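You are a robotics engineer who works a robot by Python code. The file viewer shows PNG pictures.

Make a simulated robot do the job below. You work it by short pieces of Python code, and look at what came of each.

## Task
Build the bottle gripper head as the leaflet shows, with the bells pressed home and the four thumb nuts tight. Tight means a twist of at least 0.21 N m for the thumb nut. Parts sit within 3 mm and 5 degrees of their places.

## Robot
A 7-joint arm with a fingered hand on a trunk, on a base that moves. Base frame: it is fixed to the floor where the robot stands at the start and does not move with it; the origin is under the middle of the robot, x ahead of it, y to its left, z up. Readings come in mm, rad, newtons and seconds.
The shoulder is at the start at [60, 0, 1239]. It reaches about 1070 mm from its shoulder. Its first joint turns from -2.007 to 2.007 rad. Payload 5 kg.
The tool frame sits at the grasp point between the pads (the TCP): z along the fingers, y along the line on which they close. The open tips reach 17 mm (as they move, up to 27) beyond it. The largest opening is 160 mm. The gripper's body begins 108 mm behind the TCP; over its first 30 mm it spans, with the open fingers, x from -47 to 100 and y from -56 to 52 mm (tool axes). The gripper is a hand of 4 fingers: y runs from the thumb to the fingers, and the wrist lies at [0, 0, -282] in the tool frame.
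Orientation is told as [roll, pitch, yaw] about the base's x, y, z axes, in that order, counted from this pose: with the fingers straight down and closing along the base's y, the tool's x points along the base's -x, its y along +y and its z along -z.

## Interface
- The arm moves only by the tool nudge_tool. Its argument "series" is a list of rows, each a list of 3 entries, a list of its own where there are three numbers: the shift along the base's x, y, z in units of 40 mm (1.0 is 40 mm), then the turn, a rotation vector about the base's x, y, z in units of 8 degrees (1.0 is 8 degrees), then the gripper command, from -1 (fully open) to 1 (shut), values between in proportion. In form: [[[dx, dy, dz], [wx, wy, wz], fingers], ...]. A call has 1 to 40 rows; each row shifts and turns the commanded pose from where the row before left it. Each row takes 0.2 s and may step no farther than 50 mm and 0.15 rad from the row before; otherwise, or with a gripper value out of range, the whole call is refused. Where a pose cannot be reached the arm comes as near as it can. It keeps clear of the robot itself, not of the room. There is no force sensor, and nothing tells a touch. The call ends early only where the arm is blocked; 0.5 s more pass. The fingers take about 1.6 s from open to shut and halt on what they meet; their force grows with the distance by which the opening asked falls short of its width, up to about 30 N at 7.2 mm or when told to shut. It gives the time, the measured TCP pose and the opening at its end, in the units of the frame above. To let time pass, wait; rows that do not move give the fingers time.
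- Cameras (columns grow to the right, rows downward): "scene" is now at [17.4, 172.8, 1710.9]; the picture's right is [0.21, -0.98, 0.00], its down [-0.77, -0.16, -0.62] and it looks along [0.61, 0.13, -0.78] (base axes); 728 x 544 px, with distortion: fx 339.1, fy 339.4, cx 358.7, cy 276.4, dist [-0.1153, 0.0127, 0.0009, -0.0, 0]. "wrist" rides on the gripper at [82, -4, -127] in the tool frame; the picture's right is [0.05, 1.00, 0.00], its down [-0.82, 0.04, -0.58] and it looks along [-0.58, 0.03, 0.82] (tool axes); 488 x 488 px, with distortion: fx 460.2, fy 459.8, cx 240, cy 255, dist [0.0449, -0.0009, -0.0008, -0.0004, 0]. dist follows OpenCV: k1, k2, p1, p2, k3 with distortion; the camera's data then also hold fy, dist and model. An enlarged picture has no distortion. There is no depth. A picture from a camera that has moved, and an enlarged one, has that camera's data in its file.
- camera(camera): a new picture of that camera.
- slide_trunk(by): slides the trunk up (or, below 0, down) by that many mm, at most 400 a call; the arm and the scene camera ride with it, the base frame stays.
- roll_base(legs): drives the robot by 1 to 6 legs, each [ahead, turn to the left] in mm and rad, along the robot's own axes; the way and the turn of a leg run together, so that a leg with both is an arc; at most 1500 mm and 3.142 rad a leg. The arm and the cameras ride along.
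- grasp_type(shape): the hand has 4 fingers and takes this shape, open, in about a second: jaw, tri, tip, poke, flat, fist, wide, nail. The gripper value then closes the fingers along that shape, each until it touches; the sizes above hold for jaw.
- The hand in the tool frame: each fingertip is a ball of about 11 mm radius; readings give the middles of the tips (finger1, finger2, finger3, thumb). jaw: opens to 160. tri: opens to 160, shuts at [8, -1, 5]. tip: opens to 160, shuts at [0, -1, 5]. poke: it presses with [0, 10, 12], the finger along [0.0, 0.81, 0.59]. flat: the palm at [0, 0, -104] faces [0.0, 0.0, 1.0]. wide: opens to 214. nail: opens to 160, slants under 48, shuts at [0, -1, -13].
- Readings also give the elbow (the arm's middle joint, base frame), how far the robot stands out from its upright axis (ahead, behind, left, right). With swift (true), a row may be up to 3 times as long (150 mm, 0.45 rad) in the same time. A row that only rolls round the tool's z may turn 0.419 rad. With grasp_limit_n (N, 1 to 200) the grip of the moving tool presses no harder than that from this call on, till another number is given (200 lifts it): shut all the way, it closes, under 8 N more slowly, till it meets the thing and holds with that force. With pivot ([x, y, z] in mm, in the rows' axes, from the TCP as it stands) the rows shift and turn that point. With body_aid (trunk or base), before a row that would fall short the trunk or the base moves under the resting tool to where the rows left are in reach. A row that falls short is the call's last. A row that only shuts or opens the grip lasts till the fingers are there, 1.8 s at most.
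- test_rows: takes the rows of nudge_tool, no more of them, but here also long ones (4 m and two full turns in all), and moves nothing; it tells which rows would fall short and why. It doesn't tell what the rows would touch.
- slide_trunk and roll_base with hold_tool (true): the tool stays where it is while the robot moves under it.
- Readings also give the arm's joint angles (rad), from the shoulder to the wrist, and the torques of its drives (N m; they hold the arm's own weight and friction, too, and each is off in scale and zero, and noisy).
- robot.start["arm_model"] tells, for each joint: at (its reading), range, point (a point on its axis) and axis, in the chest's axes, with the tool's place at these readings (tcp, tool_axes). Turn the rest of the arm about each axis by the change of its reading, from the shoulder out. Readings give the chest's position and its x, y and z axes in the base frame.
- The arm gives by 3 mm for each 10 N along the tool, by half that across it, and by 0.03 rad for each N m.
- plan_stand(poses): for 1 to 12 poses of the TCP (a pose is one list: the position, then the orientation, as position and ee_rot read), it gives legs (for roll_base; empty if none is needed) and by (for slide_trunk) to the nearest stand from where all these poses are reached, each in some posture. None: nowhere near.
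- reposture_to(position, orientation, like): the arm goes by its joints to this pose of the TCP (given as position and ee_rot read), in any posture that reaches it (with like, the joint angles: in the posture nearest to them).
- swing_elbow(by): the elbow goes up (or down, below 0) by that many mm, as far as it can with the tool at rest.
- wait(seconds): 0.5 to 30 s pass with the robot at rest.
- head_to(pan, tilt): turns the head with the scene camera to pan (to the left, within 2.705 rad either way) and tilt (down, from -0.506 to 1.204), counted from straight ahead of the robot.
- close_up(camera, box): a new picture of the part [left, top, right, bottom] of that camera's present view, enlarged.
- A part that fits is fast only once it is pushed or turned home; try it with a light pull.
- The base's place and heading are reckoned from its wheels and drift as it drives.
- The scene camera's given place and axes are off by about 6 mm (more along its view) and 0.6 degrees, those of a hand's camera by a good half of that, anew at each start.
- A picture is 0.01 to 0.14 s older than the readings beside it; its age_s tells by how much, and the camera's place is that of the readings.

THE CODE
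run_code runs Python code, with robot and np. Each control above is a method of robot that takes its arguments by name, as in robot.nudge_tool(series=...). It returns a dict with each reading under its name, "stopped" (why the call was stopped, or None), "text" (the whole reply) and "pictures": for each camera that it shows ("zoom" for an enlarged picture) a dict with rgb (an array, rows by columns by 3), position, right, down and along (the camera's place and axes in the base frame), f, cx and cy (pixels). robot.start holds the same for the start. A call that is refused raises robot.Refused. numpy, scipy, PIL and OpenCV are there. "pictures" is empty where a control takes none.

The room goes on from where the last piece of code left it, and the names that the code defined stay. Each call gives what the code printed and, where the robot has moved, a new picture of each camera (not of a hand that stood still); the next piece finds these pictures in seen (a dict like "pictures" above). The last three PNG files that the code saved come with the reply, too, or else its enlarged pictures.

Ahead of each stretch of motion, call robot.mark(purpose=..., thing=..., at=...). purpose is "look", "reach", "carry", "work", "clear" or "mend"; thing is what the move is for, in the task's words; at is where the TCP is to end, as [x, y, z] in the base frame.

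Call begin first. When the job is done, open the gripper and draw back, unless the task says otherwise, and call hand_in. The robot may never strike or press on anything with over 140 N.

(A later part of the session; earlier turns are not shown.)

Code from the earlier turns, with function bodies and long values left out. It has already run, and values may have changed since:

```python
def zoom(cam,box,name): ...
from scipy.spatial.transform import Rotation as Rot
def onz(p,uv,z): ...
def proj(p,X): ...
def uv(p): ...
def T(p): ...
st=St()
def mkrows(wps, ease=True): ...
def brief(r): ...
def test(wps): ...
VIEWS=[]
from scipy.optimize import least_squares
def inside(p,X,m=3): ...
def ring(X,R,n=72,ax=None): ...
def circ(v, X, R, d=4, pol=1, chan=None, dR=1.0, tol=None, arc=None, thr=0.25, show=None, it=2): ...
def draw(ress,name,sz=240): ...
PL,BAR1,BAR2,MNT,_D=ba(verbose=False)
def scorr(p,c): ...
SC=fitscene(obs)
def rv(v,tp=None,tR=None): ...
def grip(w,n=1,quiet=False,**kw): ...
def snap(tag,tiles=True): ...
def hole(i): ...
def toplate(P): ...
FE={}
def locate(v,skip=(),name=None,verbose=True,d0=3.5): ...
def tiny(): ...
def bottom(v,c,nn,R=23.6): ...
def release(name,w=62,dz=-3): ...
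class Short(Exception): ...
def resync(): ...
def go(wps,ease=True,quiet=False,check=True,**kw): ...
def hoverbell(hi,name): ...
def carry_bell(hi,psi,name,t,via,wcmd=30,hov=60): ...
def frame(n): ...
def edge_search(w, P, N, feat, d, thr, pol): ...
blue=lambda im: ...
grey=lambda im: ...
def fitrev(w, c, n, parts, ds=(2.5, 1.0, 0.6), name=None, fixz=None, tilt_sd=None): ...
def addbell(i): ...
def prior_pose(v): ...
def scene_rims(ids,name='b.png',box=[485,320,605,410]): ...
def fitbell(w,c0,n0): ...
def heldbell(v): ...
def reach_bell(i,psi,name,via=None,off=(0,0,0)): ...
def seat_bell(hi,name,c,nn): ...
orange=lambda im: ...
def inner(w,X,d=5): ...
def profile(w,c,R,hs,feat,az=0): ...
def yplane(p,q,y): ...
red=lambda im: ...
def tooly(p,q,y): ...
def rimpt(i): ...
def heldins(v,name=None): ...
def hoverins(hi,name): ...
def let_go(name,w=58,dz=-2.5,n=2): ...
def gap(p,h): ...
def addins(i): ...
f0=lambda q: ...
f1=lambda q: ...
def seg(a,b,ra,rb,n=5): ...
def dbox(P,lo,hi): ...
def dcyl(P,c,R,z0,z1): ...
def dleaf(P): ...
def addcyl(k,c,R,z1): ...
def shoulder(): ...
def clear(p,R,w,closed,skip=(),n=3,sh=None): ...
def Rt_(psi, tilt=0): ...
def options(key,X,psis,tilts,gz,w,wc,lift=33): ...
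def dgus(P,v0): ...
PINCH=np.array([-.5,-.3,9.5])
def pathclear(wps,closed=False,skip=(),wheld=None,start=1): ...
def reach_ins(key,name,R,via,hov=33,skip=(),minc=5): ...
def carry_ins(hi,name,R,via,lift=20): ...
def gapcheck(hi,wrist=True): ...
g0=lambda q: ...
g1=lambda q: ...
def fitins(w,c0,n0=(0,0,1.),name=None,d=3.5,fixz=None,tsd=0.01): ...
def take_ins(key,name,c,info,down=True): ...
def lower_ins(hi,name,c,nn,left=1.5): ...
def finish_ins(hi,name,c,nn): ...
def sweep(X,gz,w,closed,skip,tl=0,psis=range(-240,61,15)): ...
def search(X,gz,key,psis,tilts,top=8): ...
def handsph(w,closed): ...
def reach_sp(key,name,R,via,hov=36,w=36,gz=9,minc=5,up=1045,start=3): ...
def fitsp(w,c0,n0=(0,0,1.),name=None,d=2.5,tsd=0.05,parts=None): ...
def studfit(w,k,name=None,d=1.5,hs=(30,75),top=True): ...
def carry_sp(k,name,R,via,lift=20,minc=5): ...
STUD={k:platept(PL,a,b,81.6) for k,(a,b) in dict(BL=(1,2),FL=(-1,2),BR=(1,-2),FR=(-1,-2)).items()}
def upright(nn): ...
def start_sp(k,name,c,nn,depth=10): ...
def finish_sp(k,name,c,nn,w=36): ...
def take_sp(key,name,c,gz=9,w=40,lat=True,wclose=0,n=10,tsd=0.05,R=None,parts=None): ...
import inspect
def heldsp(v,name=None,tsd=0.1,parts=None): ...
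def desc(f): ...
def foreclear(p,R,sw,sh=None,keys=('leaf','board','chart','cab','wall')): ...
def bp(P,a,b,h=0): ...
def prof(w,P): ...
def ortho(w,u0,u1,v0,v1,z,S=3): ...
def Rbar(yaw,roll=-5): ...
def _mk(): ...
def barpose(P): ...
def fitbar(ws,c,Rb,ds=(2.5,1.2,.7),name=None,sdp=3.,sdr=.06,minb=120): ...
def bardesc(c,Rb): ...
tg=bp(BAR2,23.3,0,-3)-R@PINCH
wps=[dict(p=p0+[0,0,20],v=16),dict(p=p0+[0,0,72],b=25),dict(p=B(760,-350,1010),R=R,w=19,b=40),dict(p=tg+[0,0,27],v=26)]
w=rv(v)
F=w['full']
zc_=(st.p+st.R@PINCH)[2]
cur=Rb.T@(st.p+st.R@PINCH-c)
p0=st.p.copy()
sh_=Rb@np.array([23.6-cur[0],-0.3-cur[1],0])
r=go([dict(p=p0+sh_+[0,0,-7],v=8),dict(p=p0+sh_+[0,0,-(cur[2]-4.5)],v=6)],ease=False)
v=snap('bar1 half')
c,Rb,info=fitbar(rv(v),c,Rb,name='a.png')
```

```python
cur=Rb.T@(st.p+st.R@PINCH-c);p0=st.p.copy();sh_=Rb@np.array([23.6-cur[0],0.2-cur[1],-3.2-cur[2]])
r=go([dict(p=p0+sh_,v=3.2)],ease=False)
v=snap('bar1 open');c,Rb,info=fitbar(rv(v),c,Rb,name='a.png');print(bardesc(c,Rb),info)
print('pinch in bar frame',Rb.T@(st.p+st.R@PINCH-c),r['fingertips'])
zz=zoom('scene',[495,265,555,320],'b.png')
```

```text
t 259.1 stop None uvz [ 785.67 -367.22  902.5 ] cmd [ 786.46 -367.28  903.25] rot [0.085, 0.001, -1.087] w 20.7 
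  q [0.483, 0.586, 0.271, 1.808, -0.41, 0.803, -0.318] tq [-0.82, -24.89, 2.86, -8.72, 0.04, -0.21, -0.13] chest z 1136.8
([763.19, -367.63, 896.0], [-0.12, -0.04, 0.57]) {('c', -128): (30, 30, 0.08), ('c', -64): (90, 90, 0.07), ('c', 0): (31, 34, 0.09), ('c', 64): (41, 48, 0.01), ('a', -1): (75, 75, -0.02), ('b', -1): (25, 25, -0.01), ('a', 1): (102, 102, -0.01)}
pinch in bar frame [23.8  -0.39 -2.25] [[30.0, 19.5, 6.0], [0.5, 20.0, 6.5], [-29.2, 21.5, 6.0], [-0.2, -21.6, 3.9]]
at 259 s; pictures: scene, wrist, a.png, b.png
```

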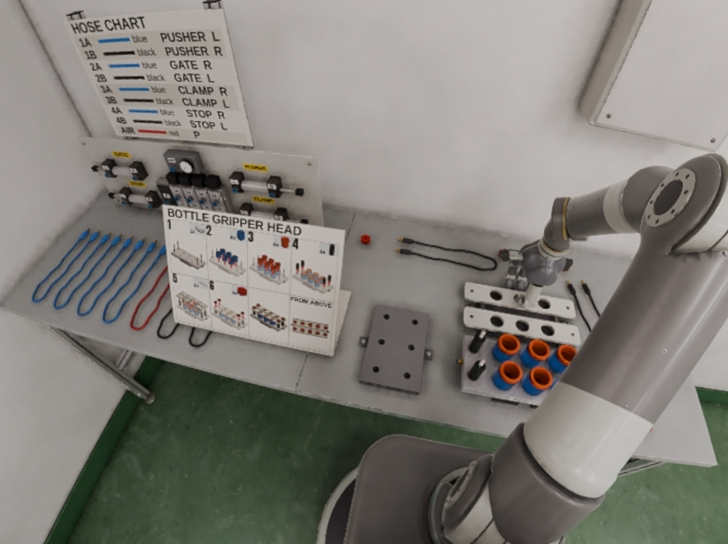

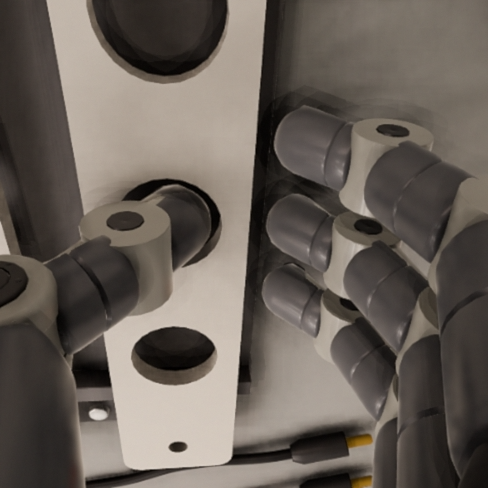

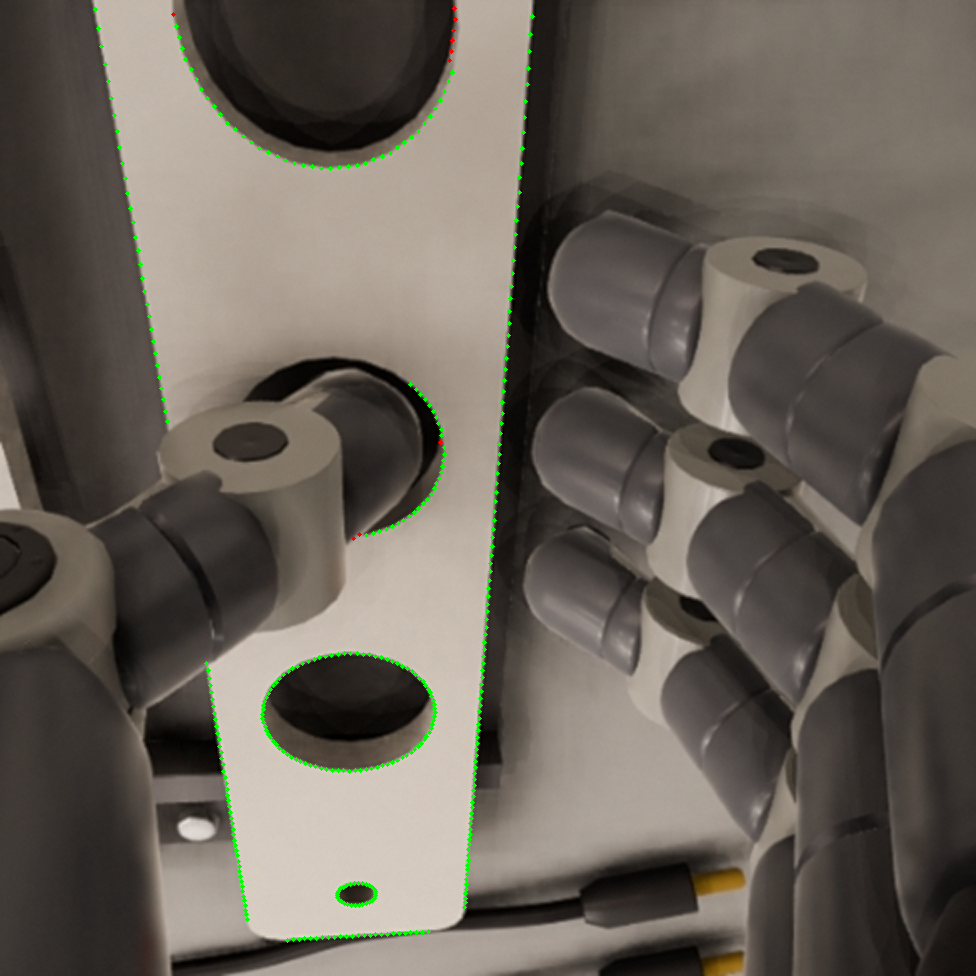

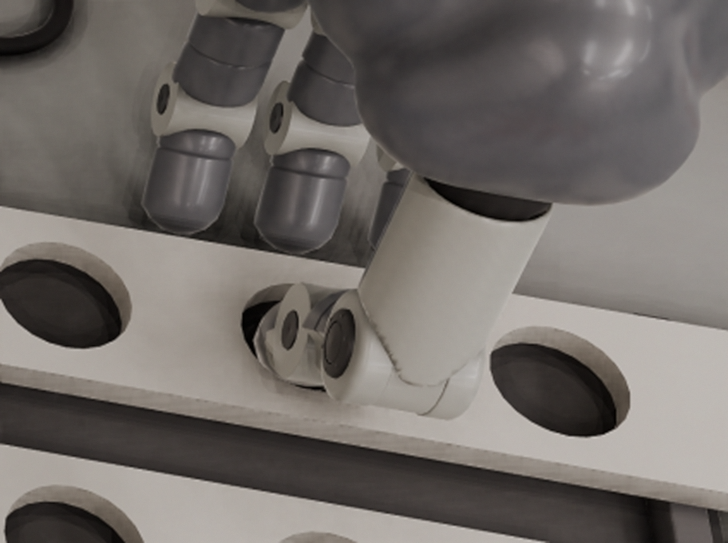

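```python
r=grip(0,grasp_limit_n=15)
v=snap('bar1 held');c,Rb,info=fitbar(rv(v),c,Rb,ds=(3.5,2,1,.7),name='a.png');print(bardesc(c,Rb),info)
print('pinch in bar frame',Rb.T@(st.p+st.R@PINCH-c),r['fingertips'])
zz=zoom('scene',[455,255,590,345],'b.png')
```

```text
t 260.4 stop None uvz [ 785.85 -367.09  902.3 ] cmd [ 786.46 -367.28  903.25] rot [0.086, -0.002, -1.084] w 6.6 
  q [0.482, 0.586, 0.271, 1.808, -0.41, 0.803, -0.319] tq [-0.42, -25.25, 3.02, -8.34, 0.17, -0.33, -0.08] chest z 1136.7
  tips [-0.5, 11.9, 6.5] [0.2, -18.0, 4.2]
([762.46, -367.72, 896.02], [-0.09, -0.1, 0.43]) {('c', -128): (30, 30, 0.09), ('c', -64): (90, 90, 0.08), ('c', 0): (5, 8, 0.13), ('c', 64): (43, 48, 0.0), ('a', -1): (78, 79, -0.02), ('b', -1): (25, 25, -0.01), ('a', 1): (94, 97, -0.01)}
pinch in bar frame [24.53 -0.25 -2.3 ] [[30.5, 11.8, 5.7], [-0.5, 11.9, 6.5], [-31.2, 10.9, 6.1], [0.2, -18.0, 4.2]]
at 260 s; pictures: scene, wrist, a.png, b.png
```

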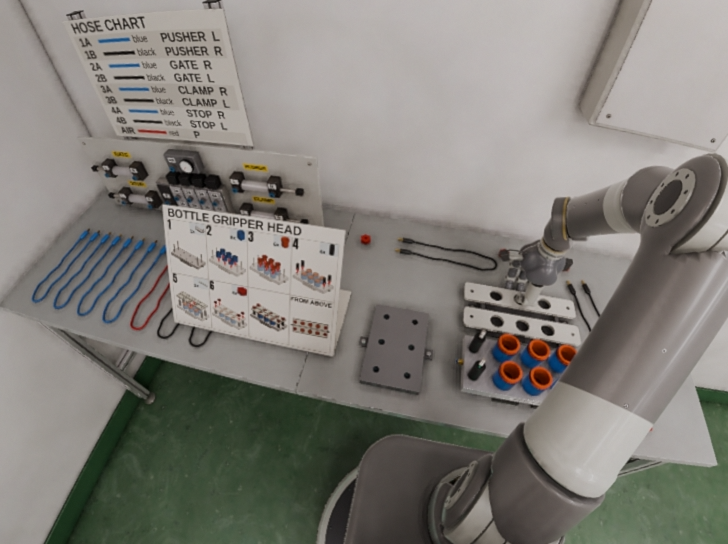

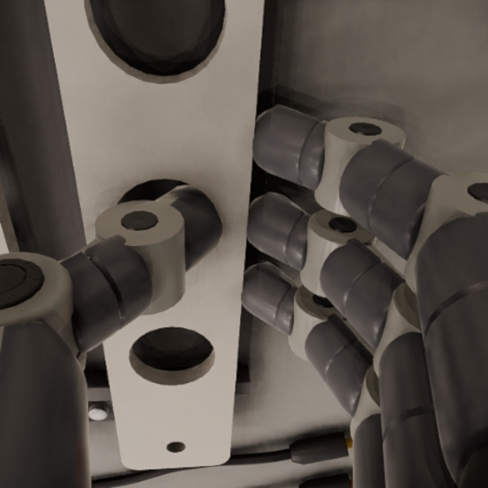

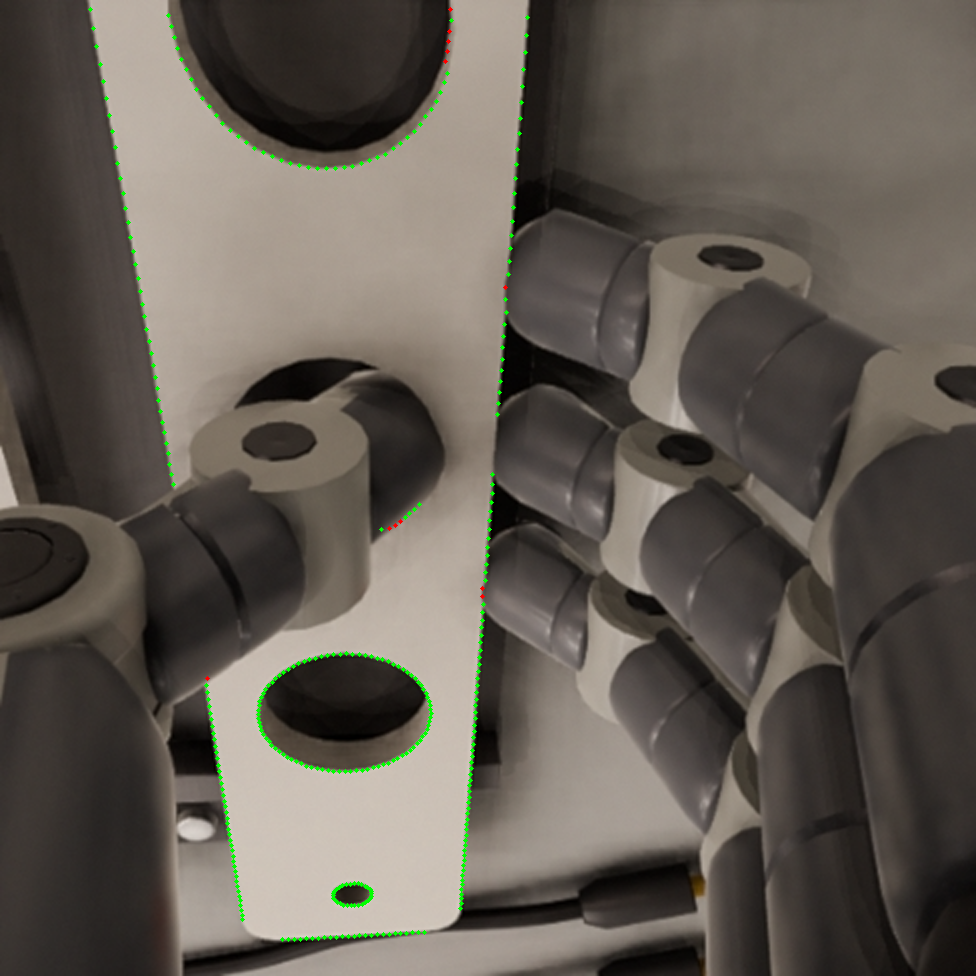

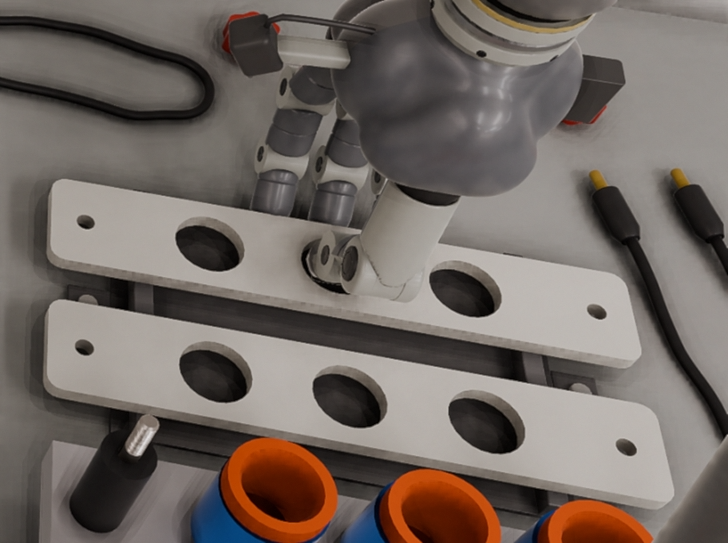

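```python
for k in ('bar5','bar6','bar7','bar8','bar9'): print(k,T(FE[k][1]));FE.pop(k)
st.bt=st.R.T@(c-st.p);st.bR=st.R.T@Rb
def heldbar(v,name=None,ds=(3,1.5,.8),**kw):
    tp,tR=v.get('true',v['cmd']);c,Rb,info=fitbar(rv(v,tp,tR),tp+tR@st.bt,tR@st.bR,ds=ds,name=name,**kw)
    bt=tR.T@(c-tp);bR=tR.T@Rb;print('slip',np.round(bt-st.bt,2),np.round(np.degrees(Rot.from_matrix(st.bR.T@bR).as_rotvec()),2),'bar',bardesc(c,Rb),info);st.bt,st.bR=bt,bR;return c,Rb
hF=(STUD['FL']+STUD['FR'])/2
robot.mark(purpose='carry',thing='bar 1',at=(hF+[0,0,-22.6]-st.R@st.bt).tolist())
p0=st.p.copy();r=go([dict(p=p0+[0,0,8],v=6),dict(p=p0+[0,0,30],v=12)],ease=False)
v=snap('bar1 lifted');c,Rb=heldbar(v,'a.png',ds=(5,2.5,1.2,.7));print(r['fingertips'])
```

```text
bar5 [ 760.74 -236.71  896.98]
bar6 [ 761.48 -300.71  896.98]
bar7 [ 762.22 -364.71  896.98]
bar8 [ 762.96 -428.7   896.98]
bar9 [ 763.69 -492.7   896.98]
t 261.6 stop None uvz [ 786.   -365.26  933.1 ] cmd [ 786.46 -367.28  933.25] rot [0.09, 0.0, -1.084] w 5.5 
  q [0.49, 0.538, 0.281, 1.798, -0.407, 0.867, -0.353] tq [-0.66, -26.65, 3.06, -10.04, -0.13, -0.1, -0.16] chest z 1136.7
slip [-0.16 -0.05  0.52] [-0.61 -1.53  0.46] bar ([762.46, -367.88, 925.5], [-0.69, -1.64, 0.9]) {('c', -128): (30, 30, 0.07), ('c', -64): (89, 90, 0.08), ('c', 64): (40, 46, -0.01), ('a', -1): (75, 76, -0.02), ('b', -1): (25, 25, -0.03), ('a', 1): (75, 77, -0.01)}
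[[30.5, 11.0, 6.5], [-0.3, 11.2, 6.6], [-31.2, 10.9, 6.1], [-0.6, -15.9, 4.2]]
at 262 s; pictures: scene, wrist, a.png
```

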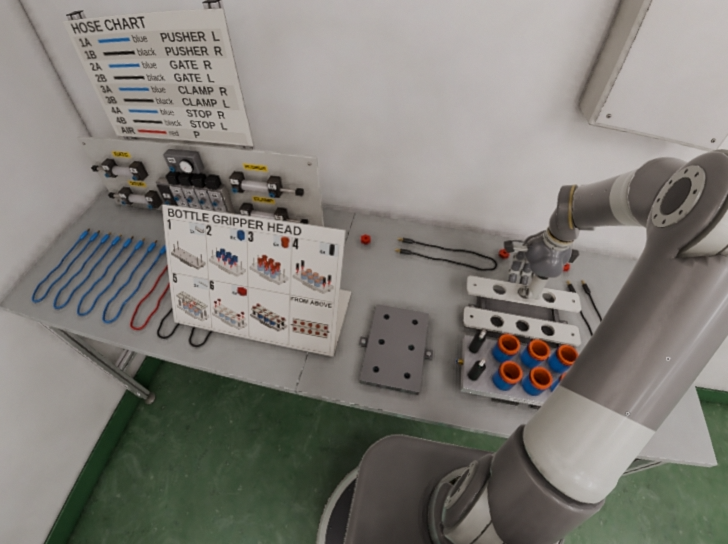

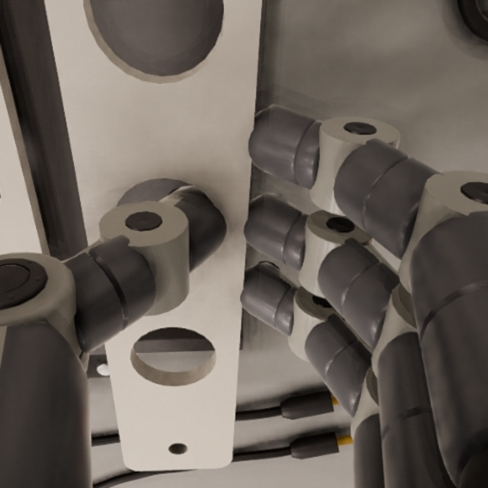

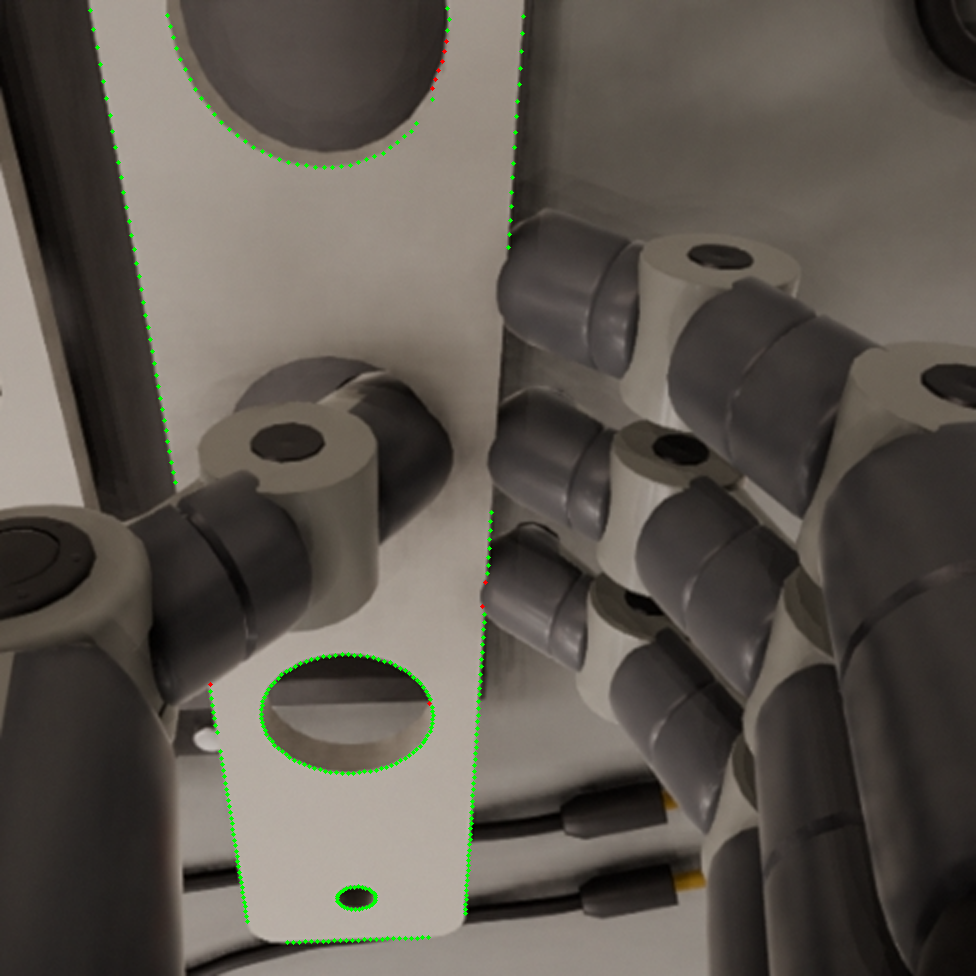

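```python
def bargoal(k):
    a,b_=STUD[k+'L'],STUD[k+'R'];y=(a-b_)/np.linalg.norm(a-b_);z=np.array([0,0,1.]);return (a+b_)/2,np.array([np.cross(y,z),y,z]).T
hF,RF=bargoal('F');R=RF@st.bR.T;p0=st.p.copy()
at=lambda dz:hF+[0,0,8+dz]-R@st.bt
wps=[dict(p=np.r_[(p0+(at(0)-p0)*.25)[:2],at(30)[2]],R=R,v=32,b=40),dict(p=at(28),v=36,b=18),dict(p=at(9),v=14)]
rows,pp,RR,ww=mkrows(wps);print(np.round([T(p+RR[i].as_matrix()@st.bt) for i,p in enumerate(pp)]).tolist())
test(wps+[dict(p=at(-31))]);print(clear(at(-25),R,6,True,n=5))
r=go(wps);v=snap('bar1 hover');locate(v,name='b.png');c,Rb=heldbar(v,'a.png')
def barends(c,Rb,k): 
    o=[T(c+Rb@[0,s*128,-8])-T(STUD[k+n_]) for s,n_ in ((1,'L'),(-1,'R'))];print('hole bottoms - stud tops: L',np.round(o[0],2),'R',np.round(o[1],2));return o
barends(c,Rb,'F')
zz=zoom('scene',[440,290,640,440],'c.png')
```

```text
[[762.0, -368.0, 926.0], [755.0, -368.0, 939.0], [741.0, -368.0, 965.0], [727.0, -368.0, 991.0], [712.0, -368.0, 1016.0], [688.0, -368.0, 1035.0], [655.0, -368.0, 1040.0], [622.0, -368.0, 1039.0], [589.0, -368.0, 1039.0], [556.0, -368.0, 1039.0], [522.0, -368.0, 1038.0], [515.0, -368.0, 1026.0], [515.0, -368.0, 1019.0]]
13 rows
every row is in reach
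fingertips at the last pose, as now bent (base frame): [[642.0, -48.0, 981.0], [656.0, -74.0, 980.0], [670.0, -101.0, 980.0], [631.0, -87.0, 981.0]]
([(1.4, 'f2', 'bell1'), (2.4, 'thumb', 'bell4'), (7.7, 'f2', 'bell4'), (10.6, 'f3', 'bell1'), (11.0, 'f1', 'bell1')], 347)
t 264.4 stop None uvz [ 537.27 -363.12 1024.9 ] cmd [ 539.28 -367.34 1026.33] rot [0.058, 0.012, -1.087] w 5.7 
  q [0.686, -0.138, 0.202, 2.393, -0.171, 0.979, -0.798] tq [-0.82, -10.5, 0.1, -10.78, -0.01, -0.08, -0.06] chest z 1136.7
loc {'bar2': (44, np.float64(0.08)), 'back': (13, np.float64(0.09)), 'front': (16, np.float64(0.11)), 'right': (18, np.float64(0.09)), 'bo0': (22, np.float64(0.17)), 'bo2': (28, np.float64(0.23)), 'stBR': (67, np.float64(0.16))} 
  true-cmd [-2.49  1.8  -1.24] [ 3.08 -6.05  7.16] true-prior [-0.18 -1.45 -0.    2.72 -5.94  4.22] sd [0.08 0.08 0.08 0.46 0.69 0.41]
slip [-0.36 -0.2   0.41] [ 0.79 -1.62  0.53] bar ([512.46, -366.49, 1017.44], [0.8, -2.0, 1.63]) {('c', -128): (30, 30, 0.08), ('c', -64): (78, 79, 0.1), ('c', 0): (5, 8, 0.23), ('c', 64): (44, 49, -0.01), ('a', -1): (78, 78, -0.03), ('b', -1): (25, 25, -0.04), ('a', 1): (73, 79, -0.03)}
hole bottoms - stud tops: L [-4.46  1.33  8.9 ] R [-0.2   1.44  5.46]
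at 264 s; pictures: scene, wrist, b.png, a.png, c.png
```

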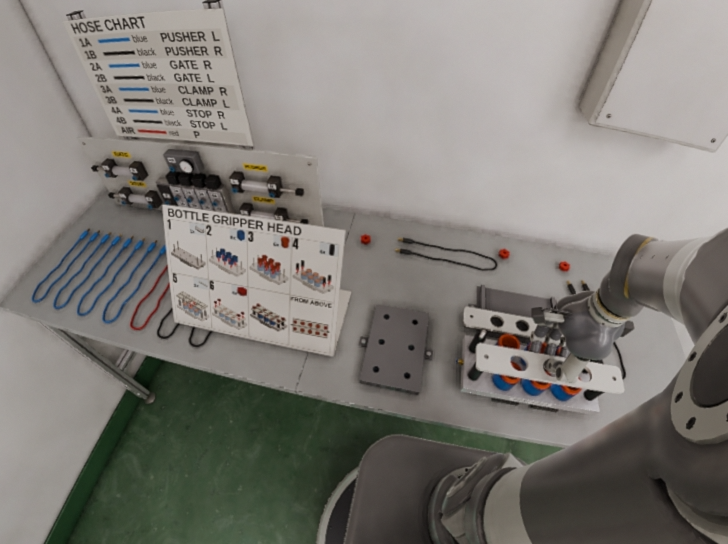

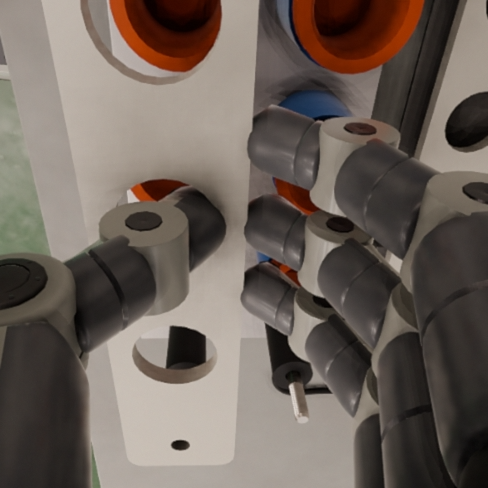

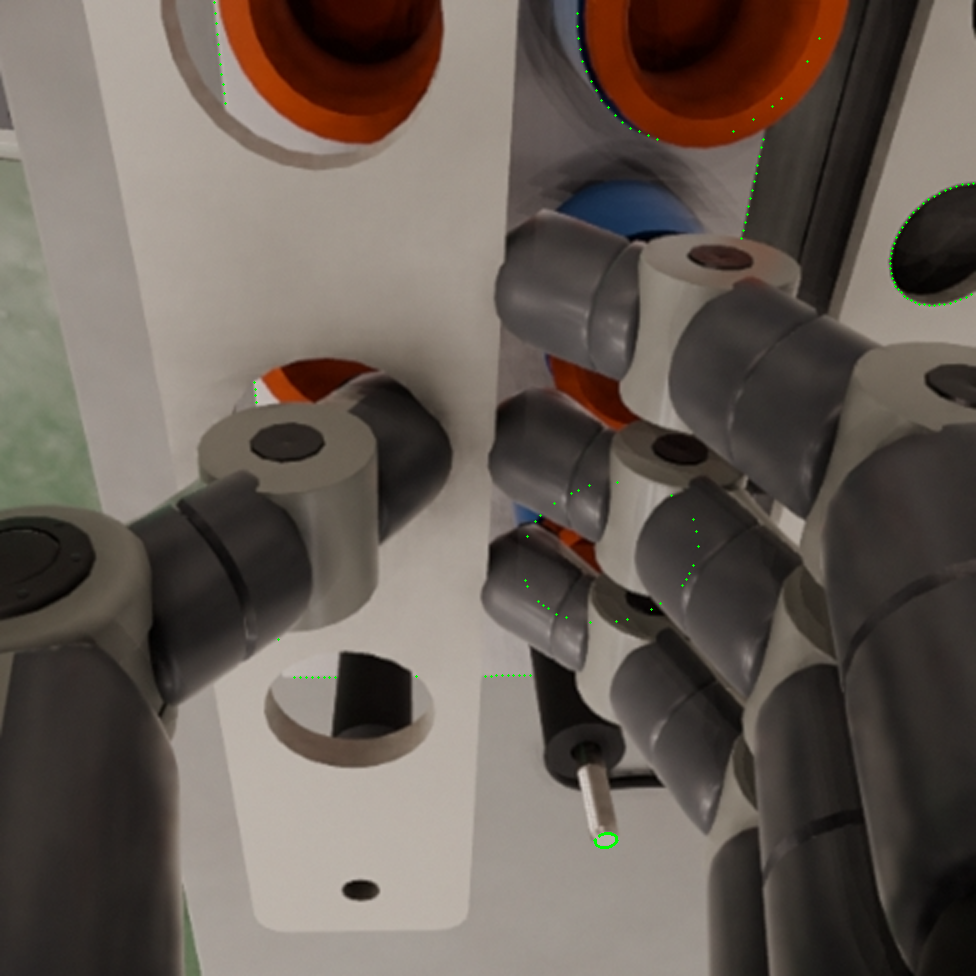

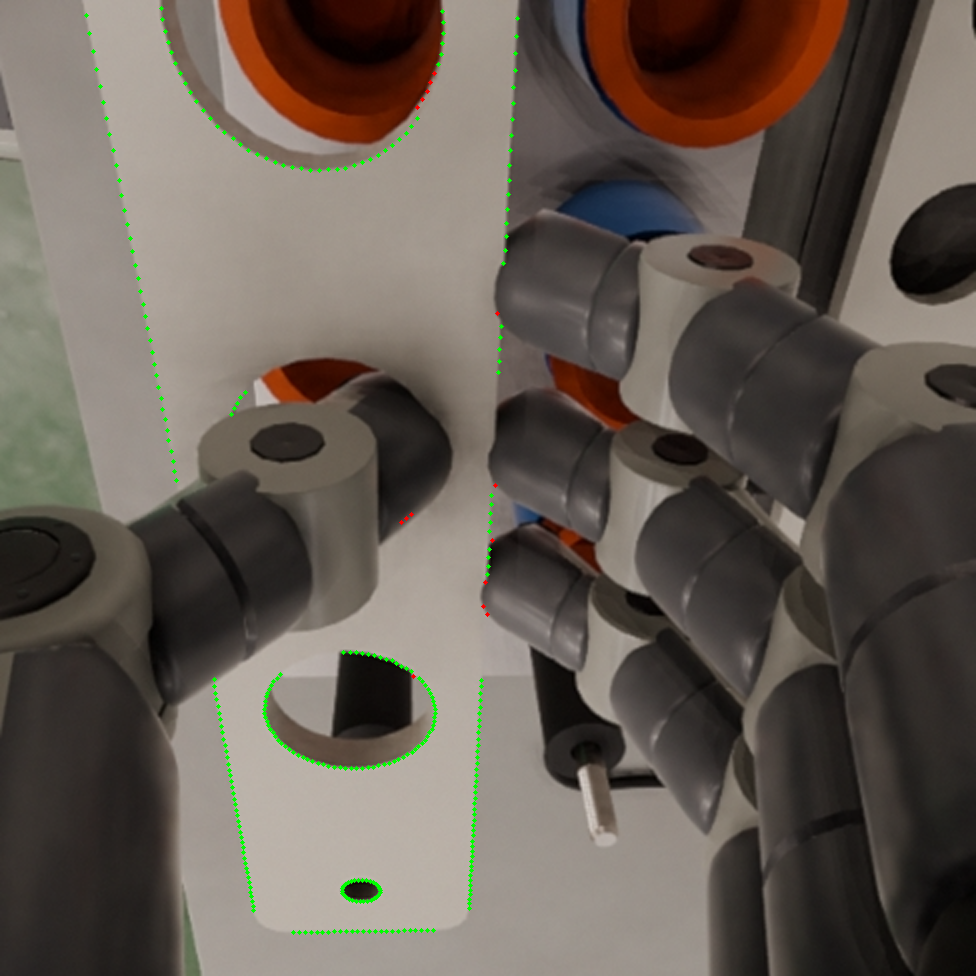

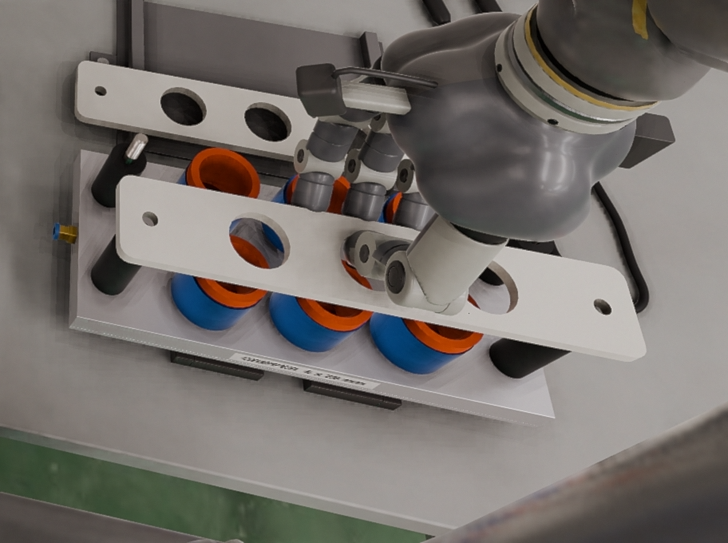

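```python
locate(v,skip=('bo0','bo1','bo2','bo3','bo4','bo5'),name='b.png');c,Rb=heldbar(v);barends(c,Rb,'F')
def szoom(X,hw=32):
    F0=scorr(seen['scene'],SC) if False else scorr(robot.camera(camera='scene')['pictures']['scene'],SC);u=proj(F0,X);hh=hw*544/728
    return scorr(robot.close_up(camera='scene',box=[int(u[0]-hw),int(u[1]-hh),int(u[0]+hw),int(u[1]+hh)])['pictures']['zoom'],SC)
def scenecheck(c,Rb,studs=('BL',),name='c.png',hw=61):
    qs=[]
    for s in (1,-1):
        X=c+Rb@[0,s*128,0];z=szoom(X,hw);q=circ(z,X,4.6,d=3,pol=-1*-1,dR=.6);qs.append(q)
        if q: print('hole',s,'scene - wrist',np.round(T(q['X'])-T(X),2),round(q['R'],2),round(q['frac'],2),'ray slope',np.round(uv((X-z['position'])/(X-z['position'])[2]),2))
    for k in studs:
        X=STUD[k];z=szoom(X,hw);q=circ(z,X,3,d=2.5,pol=0,dR=.5);qs.append(q)
        if q: print('stud',k,'scene - map',np.round(T(q['X'])-T(X),2),round(q['R'],2),round(q['frac'],2))
    draw(qs,name,300)
scenecheck(c,Rb)
```

```text
loc {'bar2': (44, np.float64(0.07)), 'back': (13, np.float64(0.08)), 'front': (16, np.float64(0.08)), 'right': (18, np.float64(0.06)), 'stBR': (67, np.float64(0.08))} 
  true-cmd [-2.1   1.81 -0.89] [ 2.86 -2.6   5.39] true-prior [ 0.17 -1.27  0.35  2.49 -2.49  2.45] sd [0.14 0.19 0.1  0.81 1.03 0.67]
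slip [-0. -0.  0.] [-0. -0.  0.] bar ([512.83, -366.42, 1017.87], [0.88, -1.82, 1.52]) {('c', -128): (30, 30, 0.08), ('c', -64): (78, 79, 0.1), ('c', 0): (5, 8, 0.23), ('c', 64): (44, 49, -0.01), ('a', -1): (78, 78, -0.03), ('b', -1): (25, 25, -0.04), ('a', 1): (73, 79, -0.03)}
hole bottoms - stud tops: L [-3.88  1.41  9.52] R [-0.08  1.51  5.7 ]
hole 1 scene - wrist [1.27 0.22 0.  ] 4.74 1.0 ray slope [-0.54  0.3 ]
hole -1 scene - wrist [0.68 0.12 0.  ] 4.61 0.99 ray slope [-0.55  0.73]
stud BL scene - map [-0.51  0.43  0.  ] 3.92 0.78
at 264 s; pictures: b.png, c.png
```

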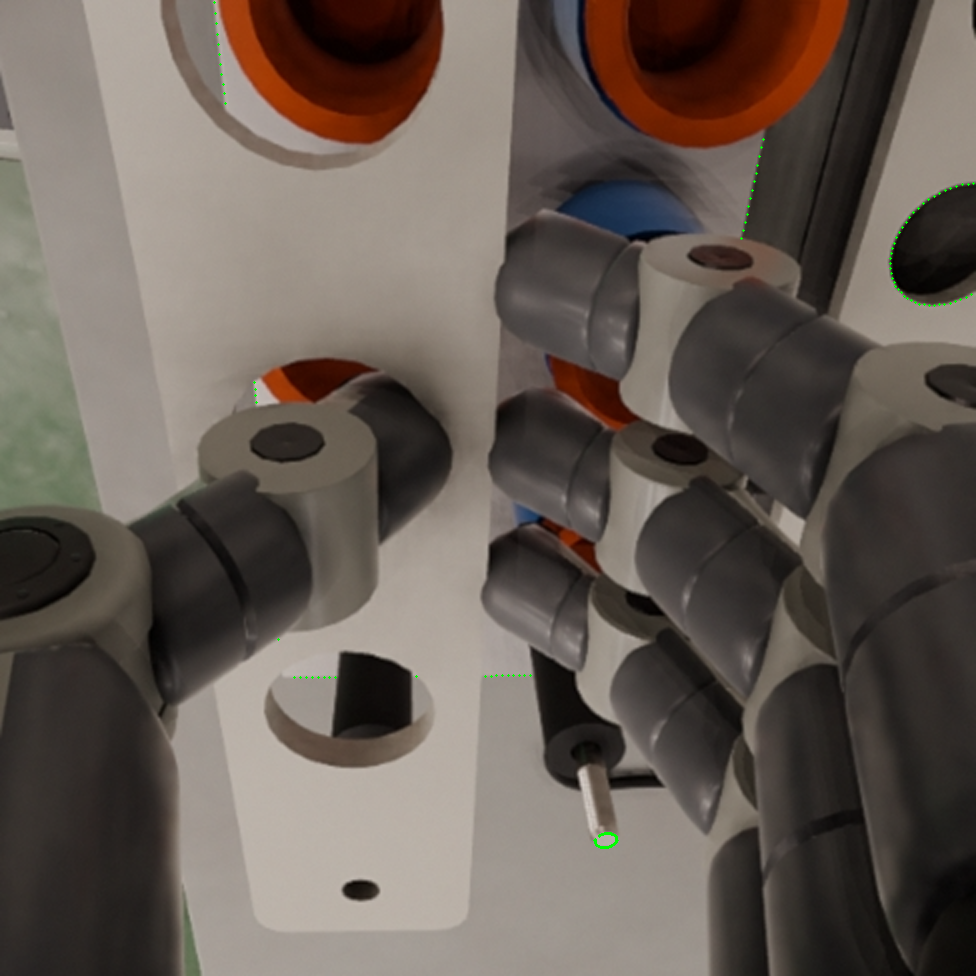

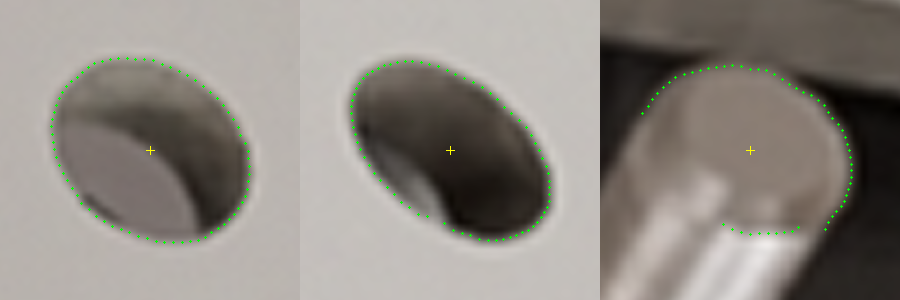

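```python
# insert flange rims from earlier located views
acc={i:[] for i in range(6)}
for vv in VIEWS[71:]:
    if 'true' not in vv: continue
    w=rv(vv,*vv['true'])
    for i in range(6):
        X=np.r_[hole(i)[:2],970.6]
        if inside(w['full'],ring(X,17.35)).mean()<0.6: continue
        q=circ(w,X,17.35,d=2.5,pol=0,dR=.4,tol=.15)
        if q and q['frac']>.55: acc[i].append((vv['tag'],np.round(T(q['X'])-T(X),2)[:2].tolist(),round(q['R'],2),np.round(uv((X-w['full']['position'])/(X-w['full']['position'])[2]),2).tolist()))
for i in acc: print(i,acc[i])
tiny()
```

```text
0 [('s4 near', [1.23, -0.27], np.float64(17.48), [-0.44, 0.74]), ('spacer 4 down', [1.26, -0.58], np.float64(17.55), [-0.78, 1.33])]
1 []
2 [('spacer 1 hover', [-0.33, -0.95], np.float64(17.36), [0.22, 0.04]), ('spacer 1 start', [-0.24, -1.1], np.float64(17.45), [0.21, 0.04]), ('spacer 1 down', [-0.38, -1.25], np.float64(17.43), [0.32, 0.07]), ('s1 hover', [-0.63, -0.97], np.float64(17.39), [-0.38, -0.35]), ('s1 near', [-0.64, -1.13], np.float64(17.41), [-0.39, -0.33]), ('s1 start', [-0.66, -1.18], np.float64(17.41), [-0.42, -0.35])]
3 [('spacer 2 hover', [0.71, -0.52], np.float64(17.33), [0.26, 0.0]), ('spacer 2 start', [0.81, -0.56], np.float64(17.27), [0.27, 0.0]), ('spacer 2 down', [0.54, -0.43], np.float64(17.51), [0.42, -0.0]), ('s4 hover', [0.74, -2.0], np.float64(17.32), [-0.11, 0.75]), ('s4 near', [0.85, -1.96], np.float64(17.3), [-0.1, 0.75]), ('s4 start', [0.91, -1.92], np.float64(17.25), [-0.11, 0.82])]
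4 [('s1 hover', [-0.7, 0.38], np.float64(17.34), [-0.11, -0.61]), ('s1 near', [-0.71, 0.34], np.float64(17.37), [-0.12, -0.61]), ('s1 start', [-0.71, 0.28], np.float64(17.37), [-0.12, -0.64])]
5 [('spacer 1 hover', [-0.24, 0.4], np.float64(17.44), [0.52, 0.04]), ('spacer 1 start', [-0.22, 0.4], np.float64(17.45), [0.53, 0.05]), ('s1 hover', [-0.36, 0.61], np.float64(17.16), [-0.11, -0.35]), ('s1 near', [-0.35, 0.13], np.float64(17.36), [-0.12, -0.33]), ('s1 start', [-0.35, 0.06], np.float64(17.36), [-0.12, -0.35]), ('s1 down', [-0.23, 0.02], np.float64(17.38), [-0.18, -0.5])]
at 264 s; pictures: t.png
```

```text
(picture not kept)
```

```python
src=inspect.getsource(locate).replace("v['true']=(tp,tR)","v['true']=(tp,tR);v['H']=s.jac.T@s.jac");exec(src)
NOB=('bo0','bo1','bo2','bo3','bo4','bo5')
def barstate(tag,k,pic=True,v=None):
    v=v or snap(tag);locate(v,skip=NOB,name='b.png' if pic else None,verbose=pic);c,Rb=heldbar(v);tp,tR=v['true'];obs=[];qs=[]
    for s in (1,-1):
        X=c+Rb@[0,s*128,0];z=szoom(X,61);q=circ(z,X,4.6,d=3,pol=1,dR=.4);qs.append(q)
        if q and q['frac']>.5: obs.append((X,np.array(z['position']),q['X']));print('  hole',s,'scene - wrist',np.round(T(q['X'])-T(X),2),round(q['R'],2),round(q['frac'],2))
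    L=np.linalg.cholesky(v['H']/9+np.diag([1,1,1,1/6.,1/6.,1/6.])*.3)
    def Ff(x):
        dR=Rot.from_rotvec(x[3:]/1000).as_matrix();out=[L.T@x]
        for X,o,Q in obs:
            Y=tp+x[:3]+dR@(X-tp);d=Q-o;out.append(((o+d*(Y[2]-o[2])/d[2])-Y)[:2]/.25)
        return np.concatenate(out)
    x=least_squares(Ff,np.zeros(6)).x;dR=Rot.from_rotvec(x[3:]/1000).as_matrix();print('  joint',np.round(x,2),np.round(Ff(x)[6:]*.25,2))
    c=tp+x[:3]+dR@(c-tp);Rb=dR@Rb;v['true']=(tp+x[:3],dR@tR);print('  bar',bardesc(c,Rb));barends(c,Rb,k);draw(qs,'c.png',300);return v,c,Rb
v,c,Rb=barstate('','F',v=v)
```

```text
loc {'bar2': (44, np.float64(0.07)), 'back': (13, np.float64(0.08)), 'front': (16, np.float64(0.08)), 'right': (18, np.float64(0.06)), 'stBR': (67, np.float64(0.08))} 
  true-cmd [-2.1   1.81 -0.89] [ 2.86 -2.6   5.39] true-prior [ 0.17 -1.27  0.35  2.49 -2.49  2.45] sd [0.14 0.19 0.1  0.81 1.03 0.67]
slip [-0. -0.  0.] [-0. -0.  0.] bar ([512.83, -366.42, 1017.87], [0.88, -1.82, 1.52]) {('c', -128): (30, 30, 0.08), ('c', -64): (78, 79, 0.1), ('c', 0): (5, 8, 0.23), ('c', 64): (44, 49, -0.01), ('a', -1): (78, 78, -0.03), ('b', -1): (25, 25, -0.04), ('a', 1): (73, 79, -0.03)}
  hole 1 scene - wrist [1.28 0.22 0.  ] 4.74 1.0
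  hole -1 scene - wrist [0.68 0.12 0.  ] 4.61 0.99
  joint [ 0.31  0.51  0.41 -1.6   3.96 -2.47] [0.14 0.09 0.21 0.2 ]
  bar ([513.31, -366.05, 1018.38], [0.9, -1.58, 1.38])
hole bottoms - stud tops: L [-3.11  1.79 10.09] R [0.03 1.88 6.15]
at 264 s; pictures: b.png, c.png
```

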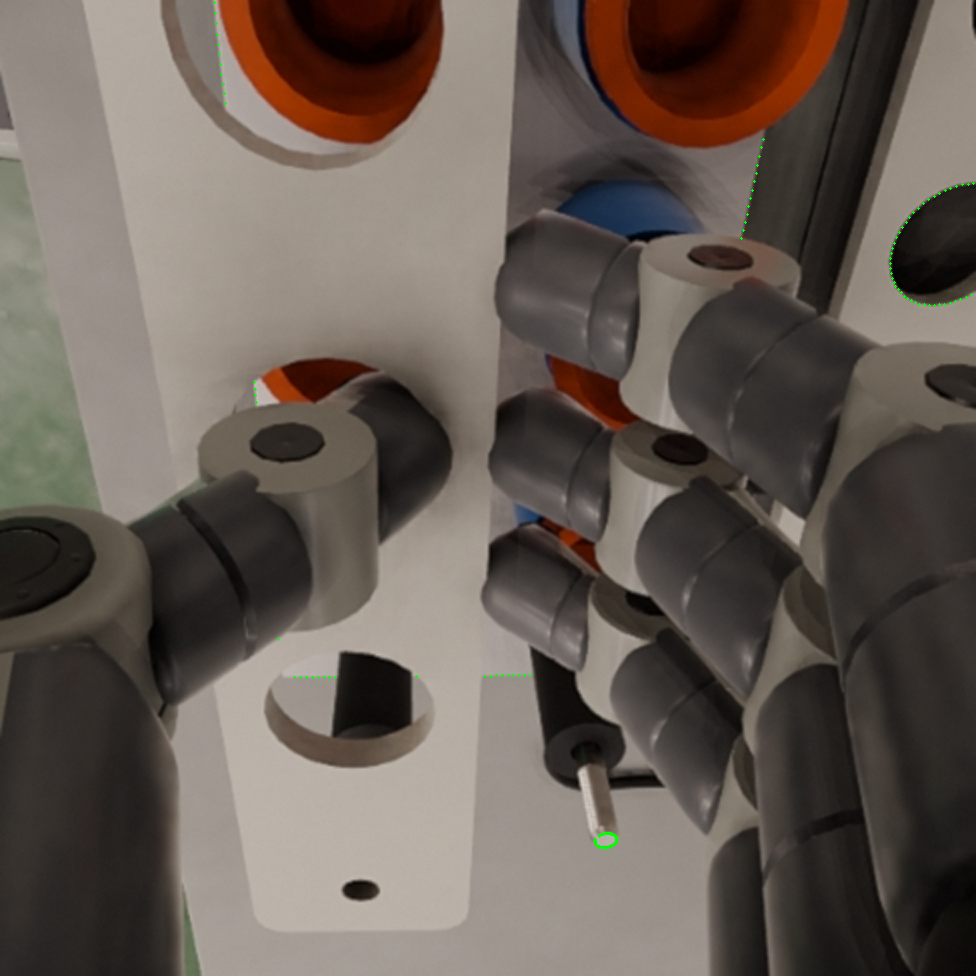

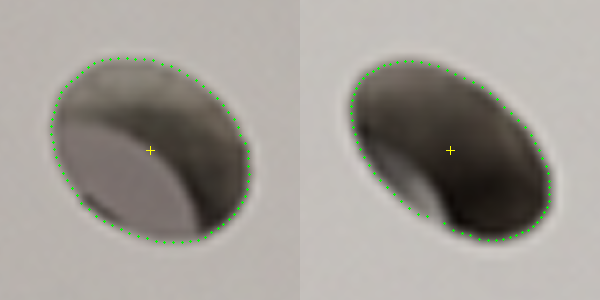

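```python
def barmove(c,Rb,k,gap,vv=3.5,gain=1.):
    hk,Rk=bargoal(k);tp,tR=VIEWS[-1]['true'];dR=Rot.from_rotvec(Rot.from_matrix(Rk@Rb.T).as_rotvec()*gain).as_matrix()
    cn=tp+dR@(c-tp);e=hk+[0,0,8+gap]-cn;e[:2]*=gain;return dict(p=st.p+e,R=dR@st.R,v=vv)
r=go([barmove(c,Rb,'F',3)],ease=False)
v,c,Rb=barstate('bar1 near','F')
```

```text
t 265.1 stop None uvz [ 540.63 -367.08 1019.9 ] cmd [ 541.25 -369.23 1020.54] rot [0.03, -0.004, -1.103] w 5.7 
  q [0.684, -0.105, 0.223, 2.375, -0.216, 0.981, -0.726] tq [-0.99, -11.08, 0.09, -10.71, 0.0, -0.09, -0.11] chest z 1136.7
loc {'bar2': (34, np.float64(0.06)), 'back': (15, np.float64(0.04)), 'right': (19, np.float64(0.08)), 'stBR': (70, np.float64(0.06))} 
  true-cmd [-1.11  1.24 -0.75] [2.94 1.53 1.23] true-prior [-1.03 -0.31 -0.07  3.27  0.33  1.91] sd [0.13 0.26 0.15 1.16 1.14 1.01]
slip [ 0.01 -0.    0.01] [ 0.   -0.02  0.  ] bar ([515.54, -368.57, 1012.98], [0.09, -0.06, 0.6]) {('c', -128): (30, 30, 0.09), ('c', -64): (80, 81, 0.1), ('c', 0): (8, 15, 0.23), ('c', 64): (44, 49, -0.01), ('a', -1): (77, 78, -0.03), ('b', -1): (25, 25, -0.05), ('a', 1): (74, 81, -0.03)}
  hole 1 scene - wrist [1.21 0.57 0.  ] 4.67 1.0
  hole -1 scene - wrist [0.62 0.23 0.  ] 4.64 0.97
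  joint [ 0.14  0.73  0.43 -2.52  3.49 -3.17] [0.09 0.1  0.22 0.14]
  bar ([515.97, -367.91, 1013.51], [0.05, 0.19, 0.41])
hole bottoms - stud tops: L [ 1.48 -0.14  3.35] R [ 0.27 -0.15  3.13]
at 265 s; pictures: scene, wrist, b.png, c.png
```

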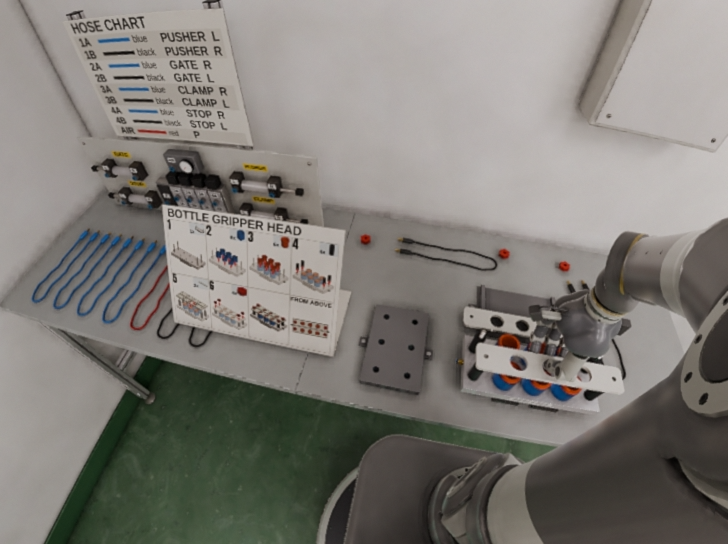

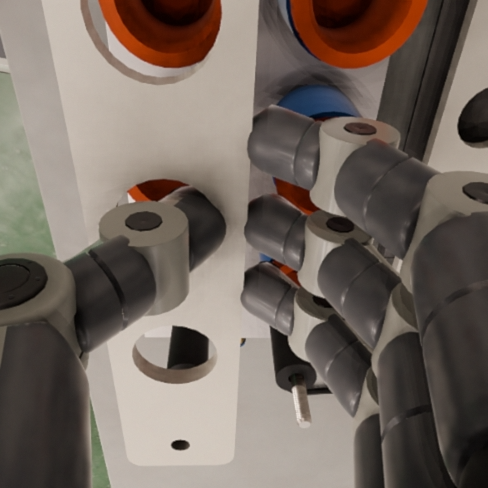

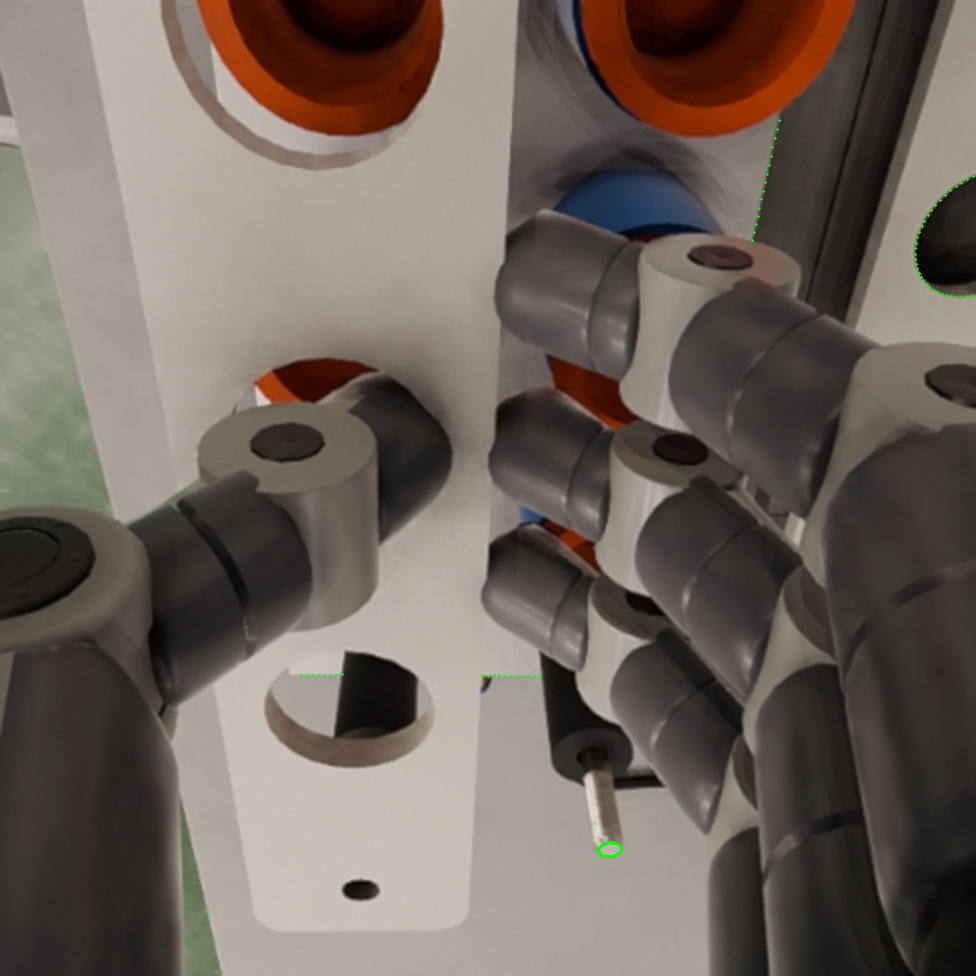

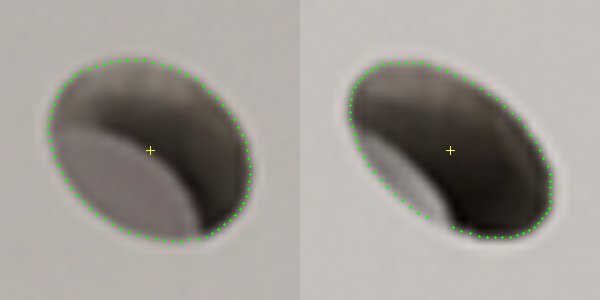

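```python
a1=barmove(c,Rb,'F',2.2,vv=2,gain=.75);a2=dict(a1,p=a1['p']+[0,0,-8.2],v=2.2)
r=go([a1,a2],ease=False)
v,c,Rb=barstate('bar1 start','F');zz=zoom('scene',[440,290,640,440],'a.png')
```

```text
t 266.4 stop None uvz [ 540.22 -367.88 1009.9 ] cmd [ 540.56 -369.04 1011.35] rot [0.03, -0.004, -1.103] w 5.7 
  q [0.682, -0.089, 0.223, 2.389, -0.209, 0.946, -0.716] tq [-0.4, -11.96, -0.03, -9.88, 0.14, -0.15, -0.08] chest z 1136.7
loc {'bar2': (28, np.float64(0.08)), 'back': (15, np.float64(0.1)), 'right': (20, np.float64(0.08)), 'stBR': (69, np.float64(0.06))} 
  true-cmd [-1.09  1.02 -0.43] [ 2.39  3.51 -3.42] true-prior [-0.82  0.06  0.51  2.69  1.56 -0.3 ] sd [0.13 0.25 0.13 1.16 1.04 0.92]
slip [-0.01 -0.    0.02] [ 0.   -0.03 -0.  ] bar ([514.87, -368.6, 1004.08], [0.07, -0.11, 0.53]) {('c', -128): (24, 24, 0.09), ('c', -64): (82, 83, 0.09), ('c', 0): (6, 9, 0.22), ('c', 64): (43, 49, -0.01), ('a', -1): (77, 78, -0.03), ('b', -1): (25, 25, -0.05), ('a', 1): (69, 74, -0.03)}
  hole 1 scene - wrist [0.96 0.5  0.  ] 4.68 1.0
  hole -1 scene - wrist [0.56 0.44 0.  ] 4.73 0.82
  joint [ 0.08  0.67  0.31 -2.35  2.53 -2.63] [0.12 0.02 0.15 0.29]
  bar ([515.23, -367.97, 1004.47], [0.02, 0.08, 0.38])
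hole bottoms - stud tops: L [ 0.83 -0.21 -5.75] R [-0.53 -0.22 -5.85]
at 266 s; pictures: scene, wrist, b.png, c.png, a.png
```

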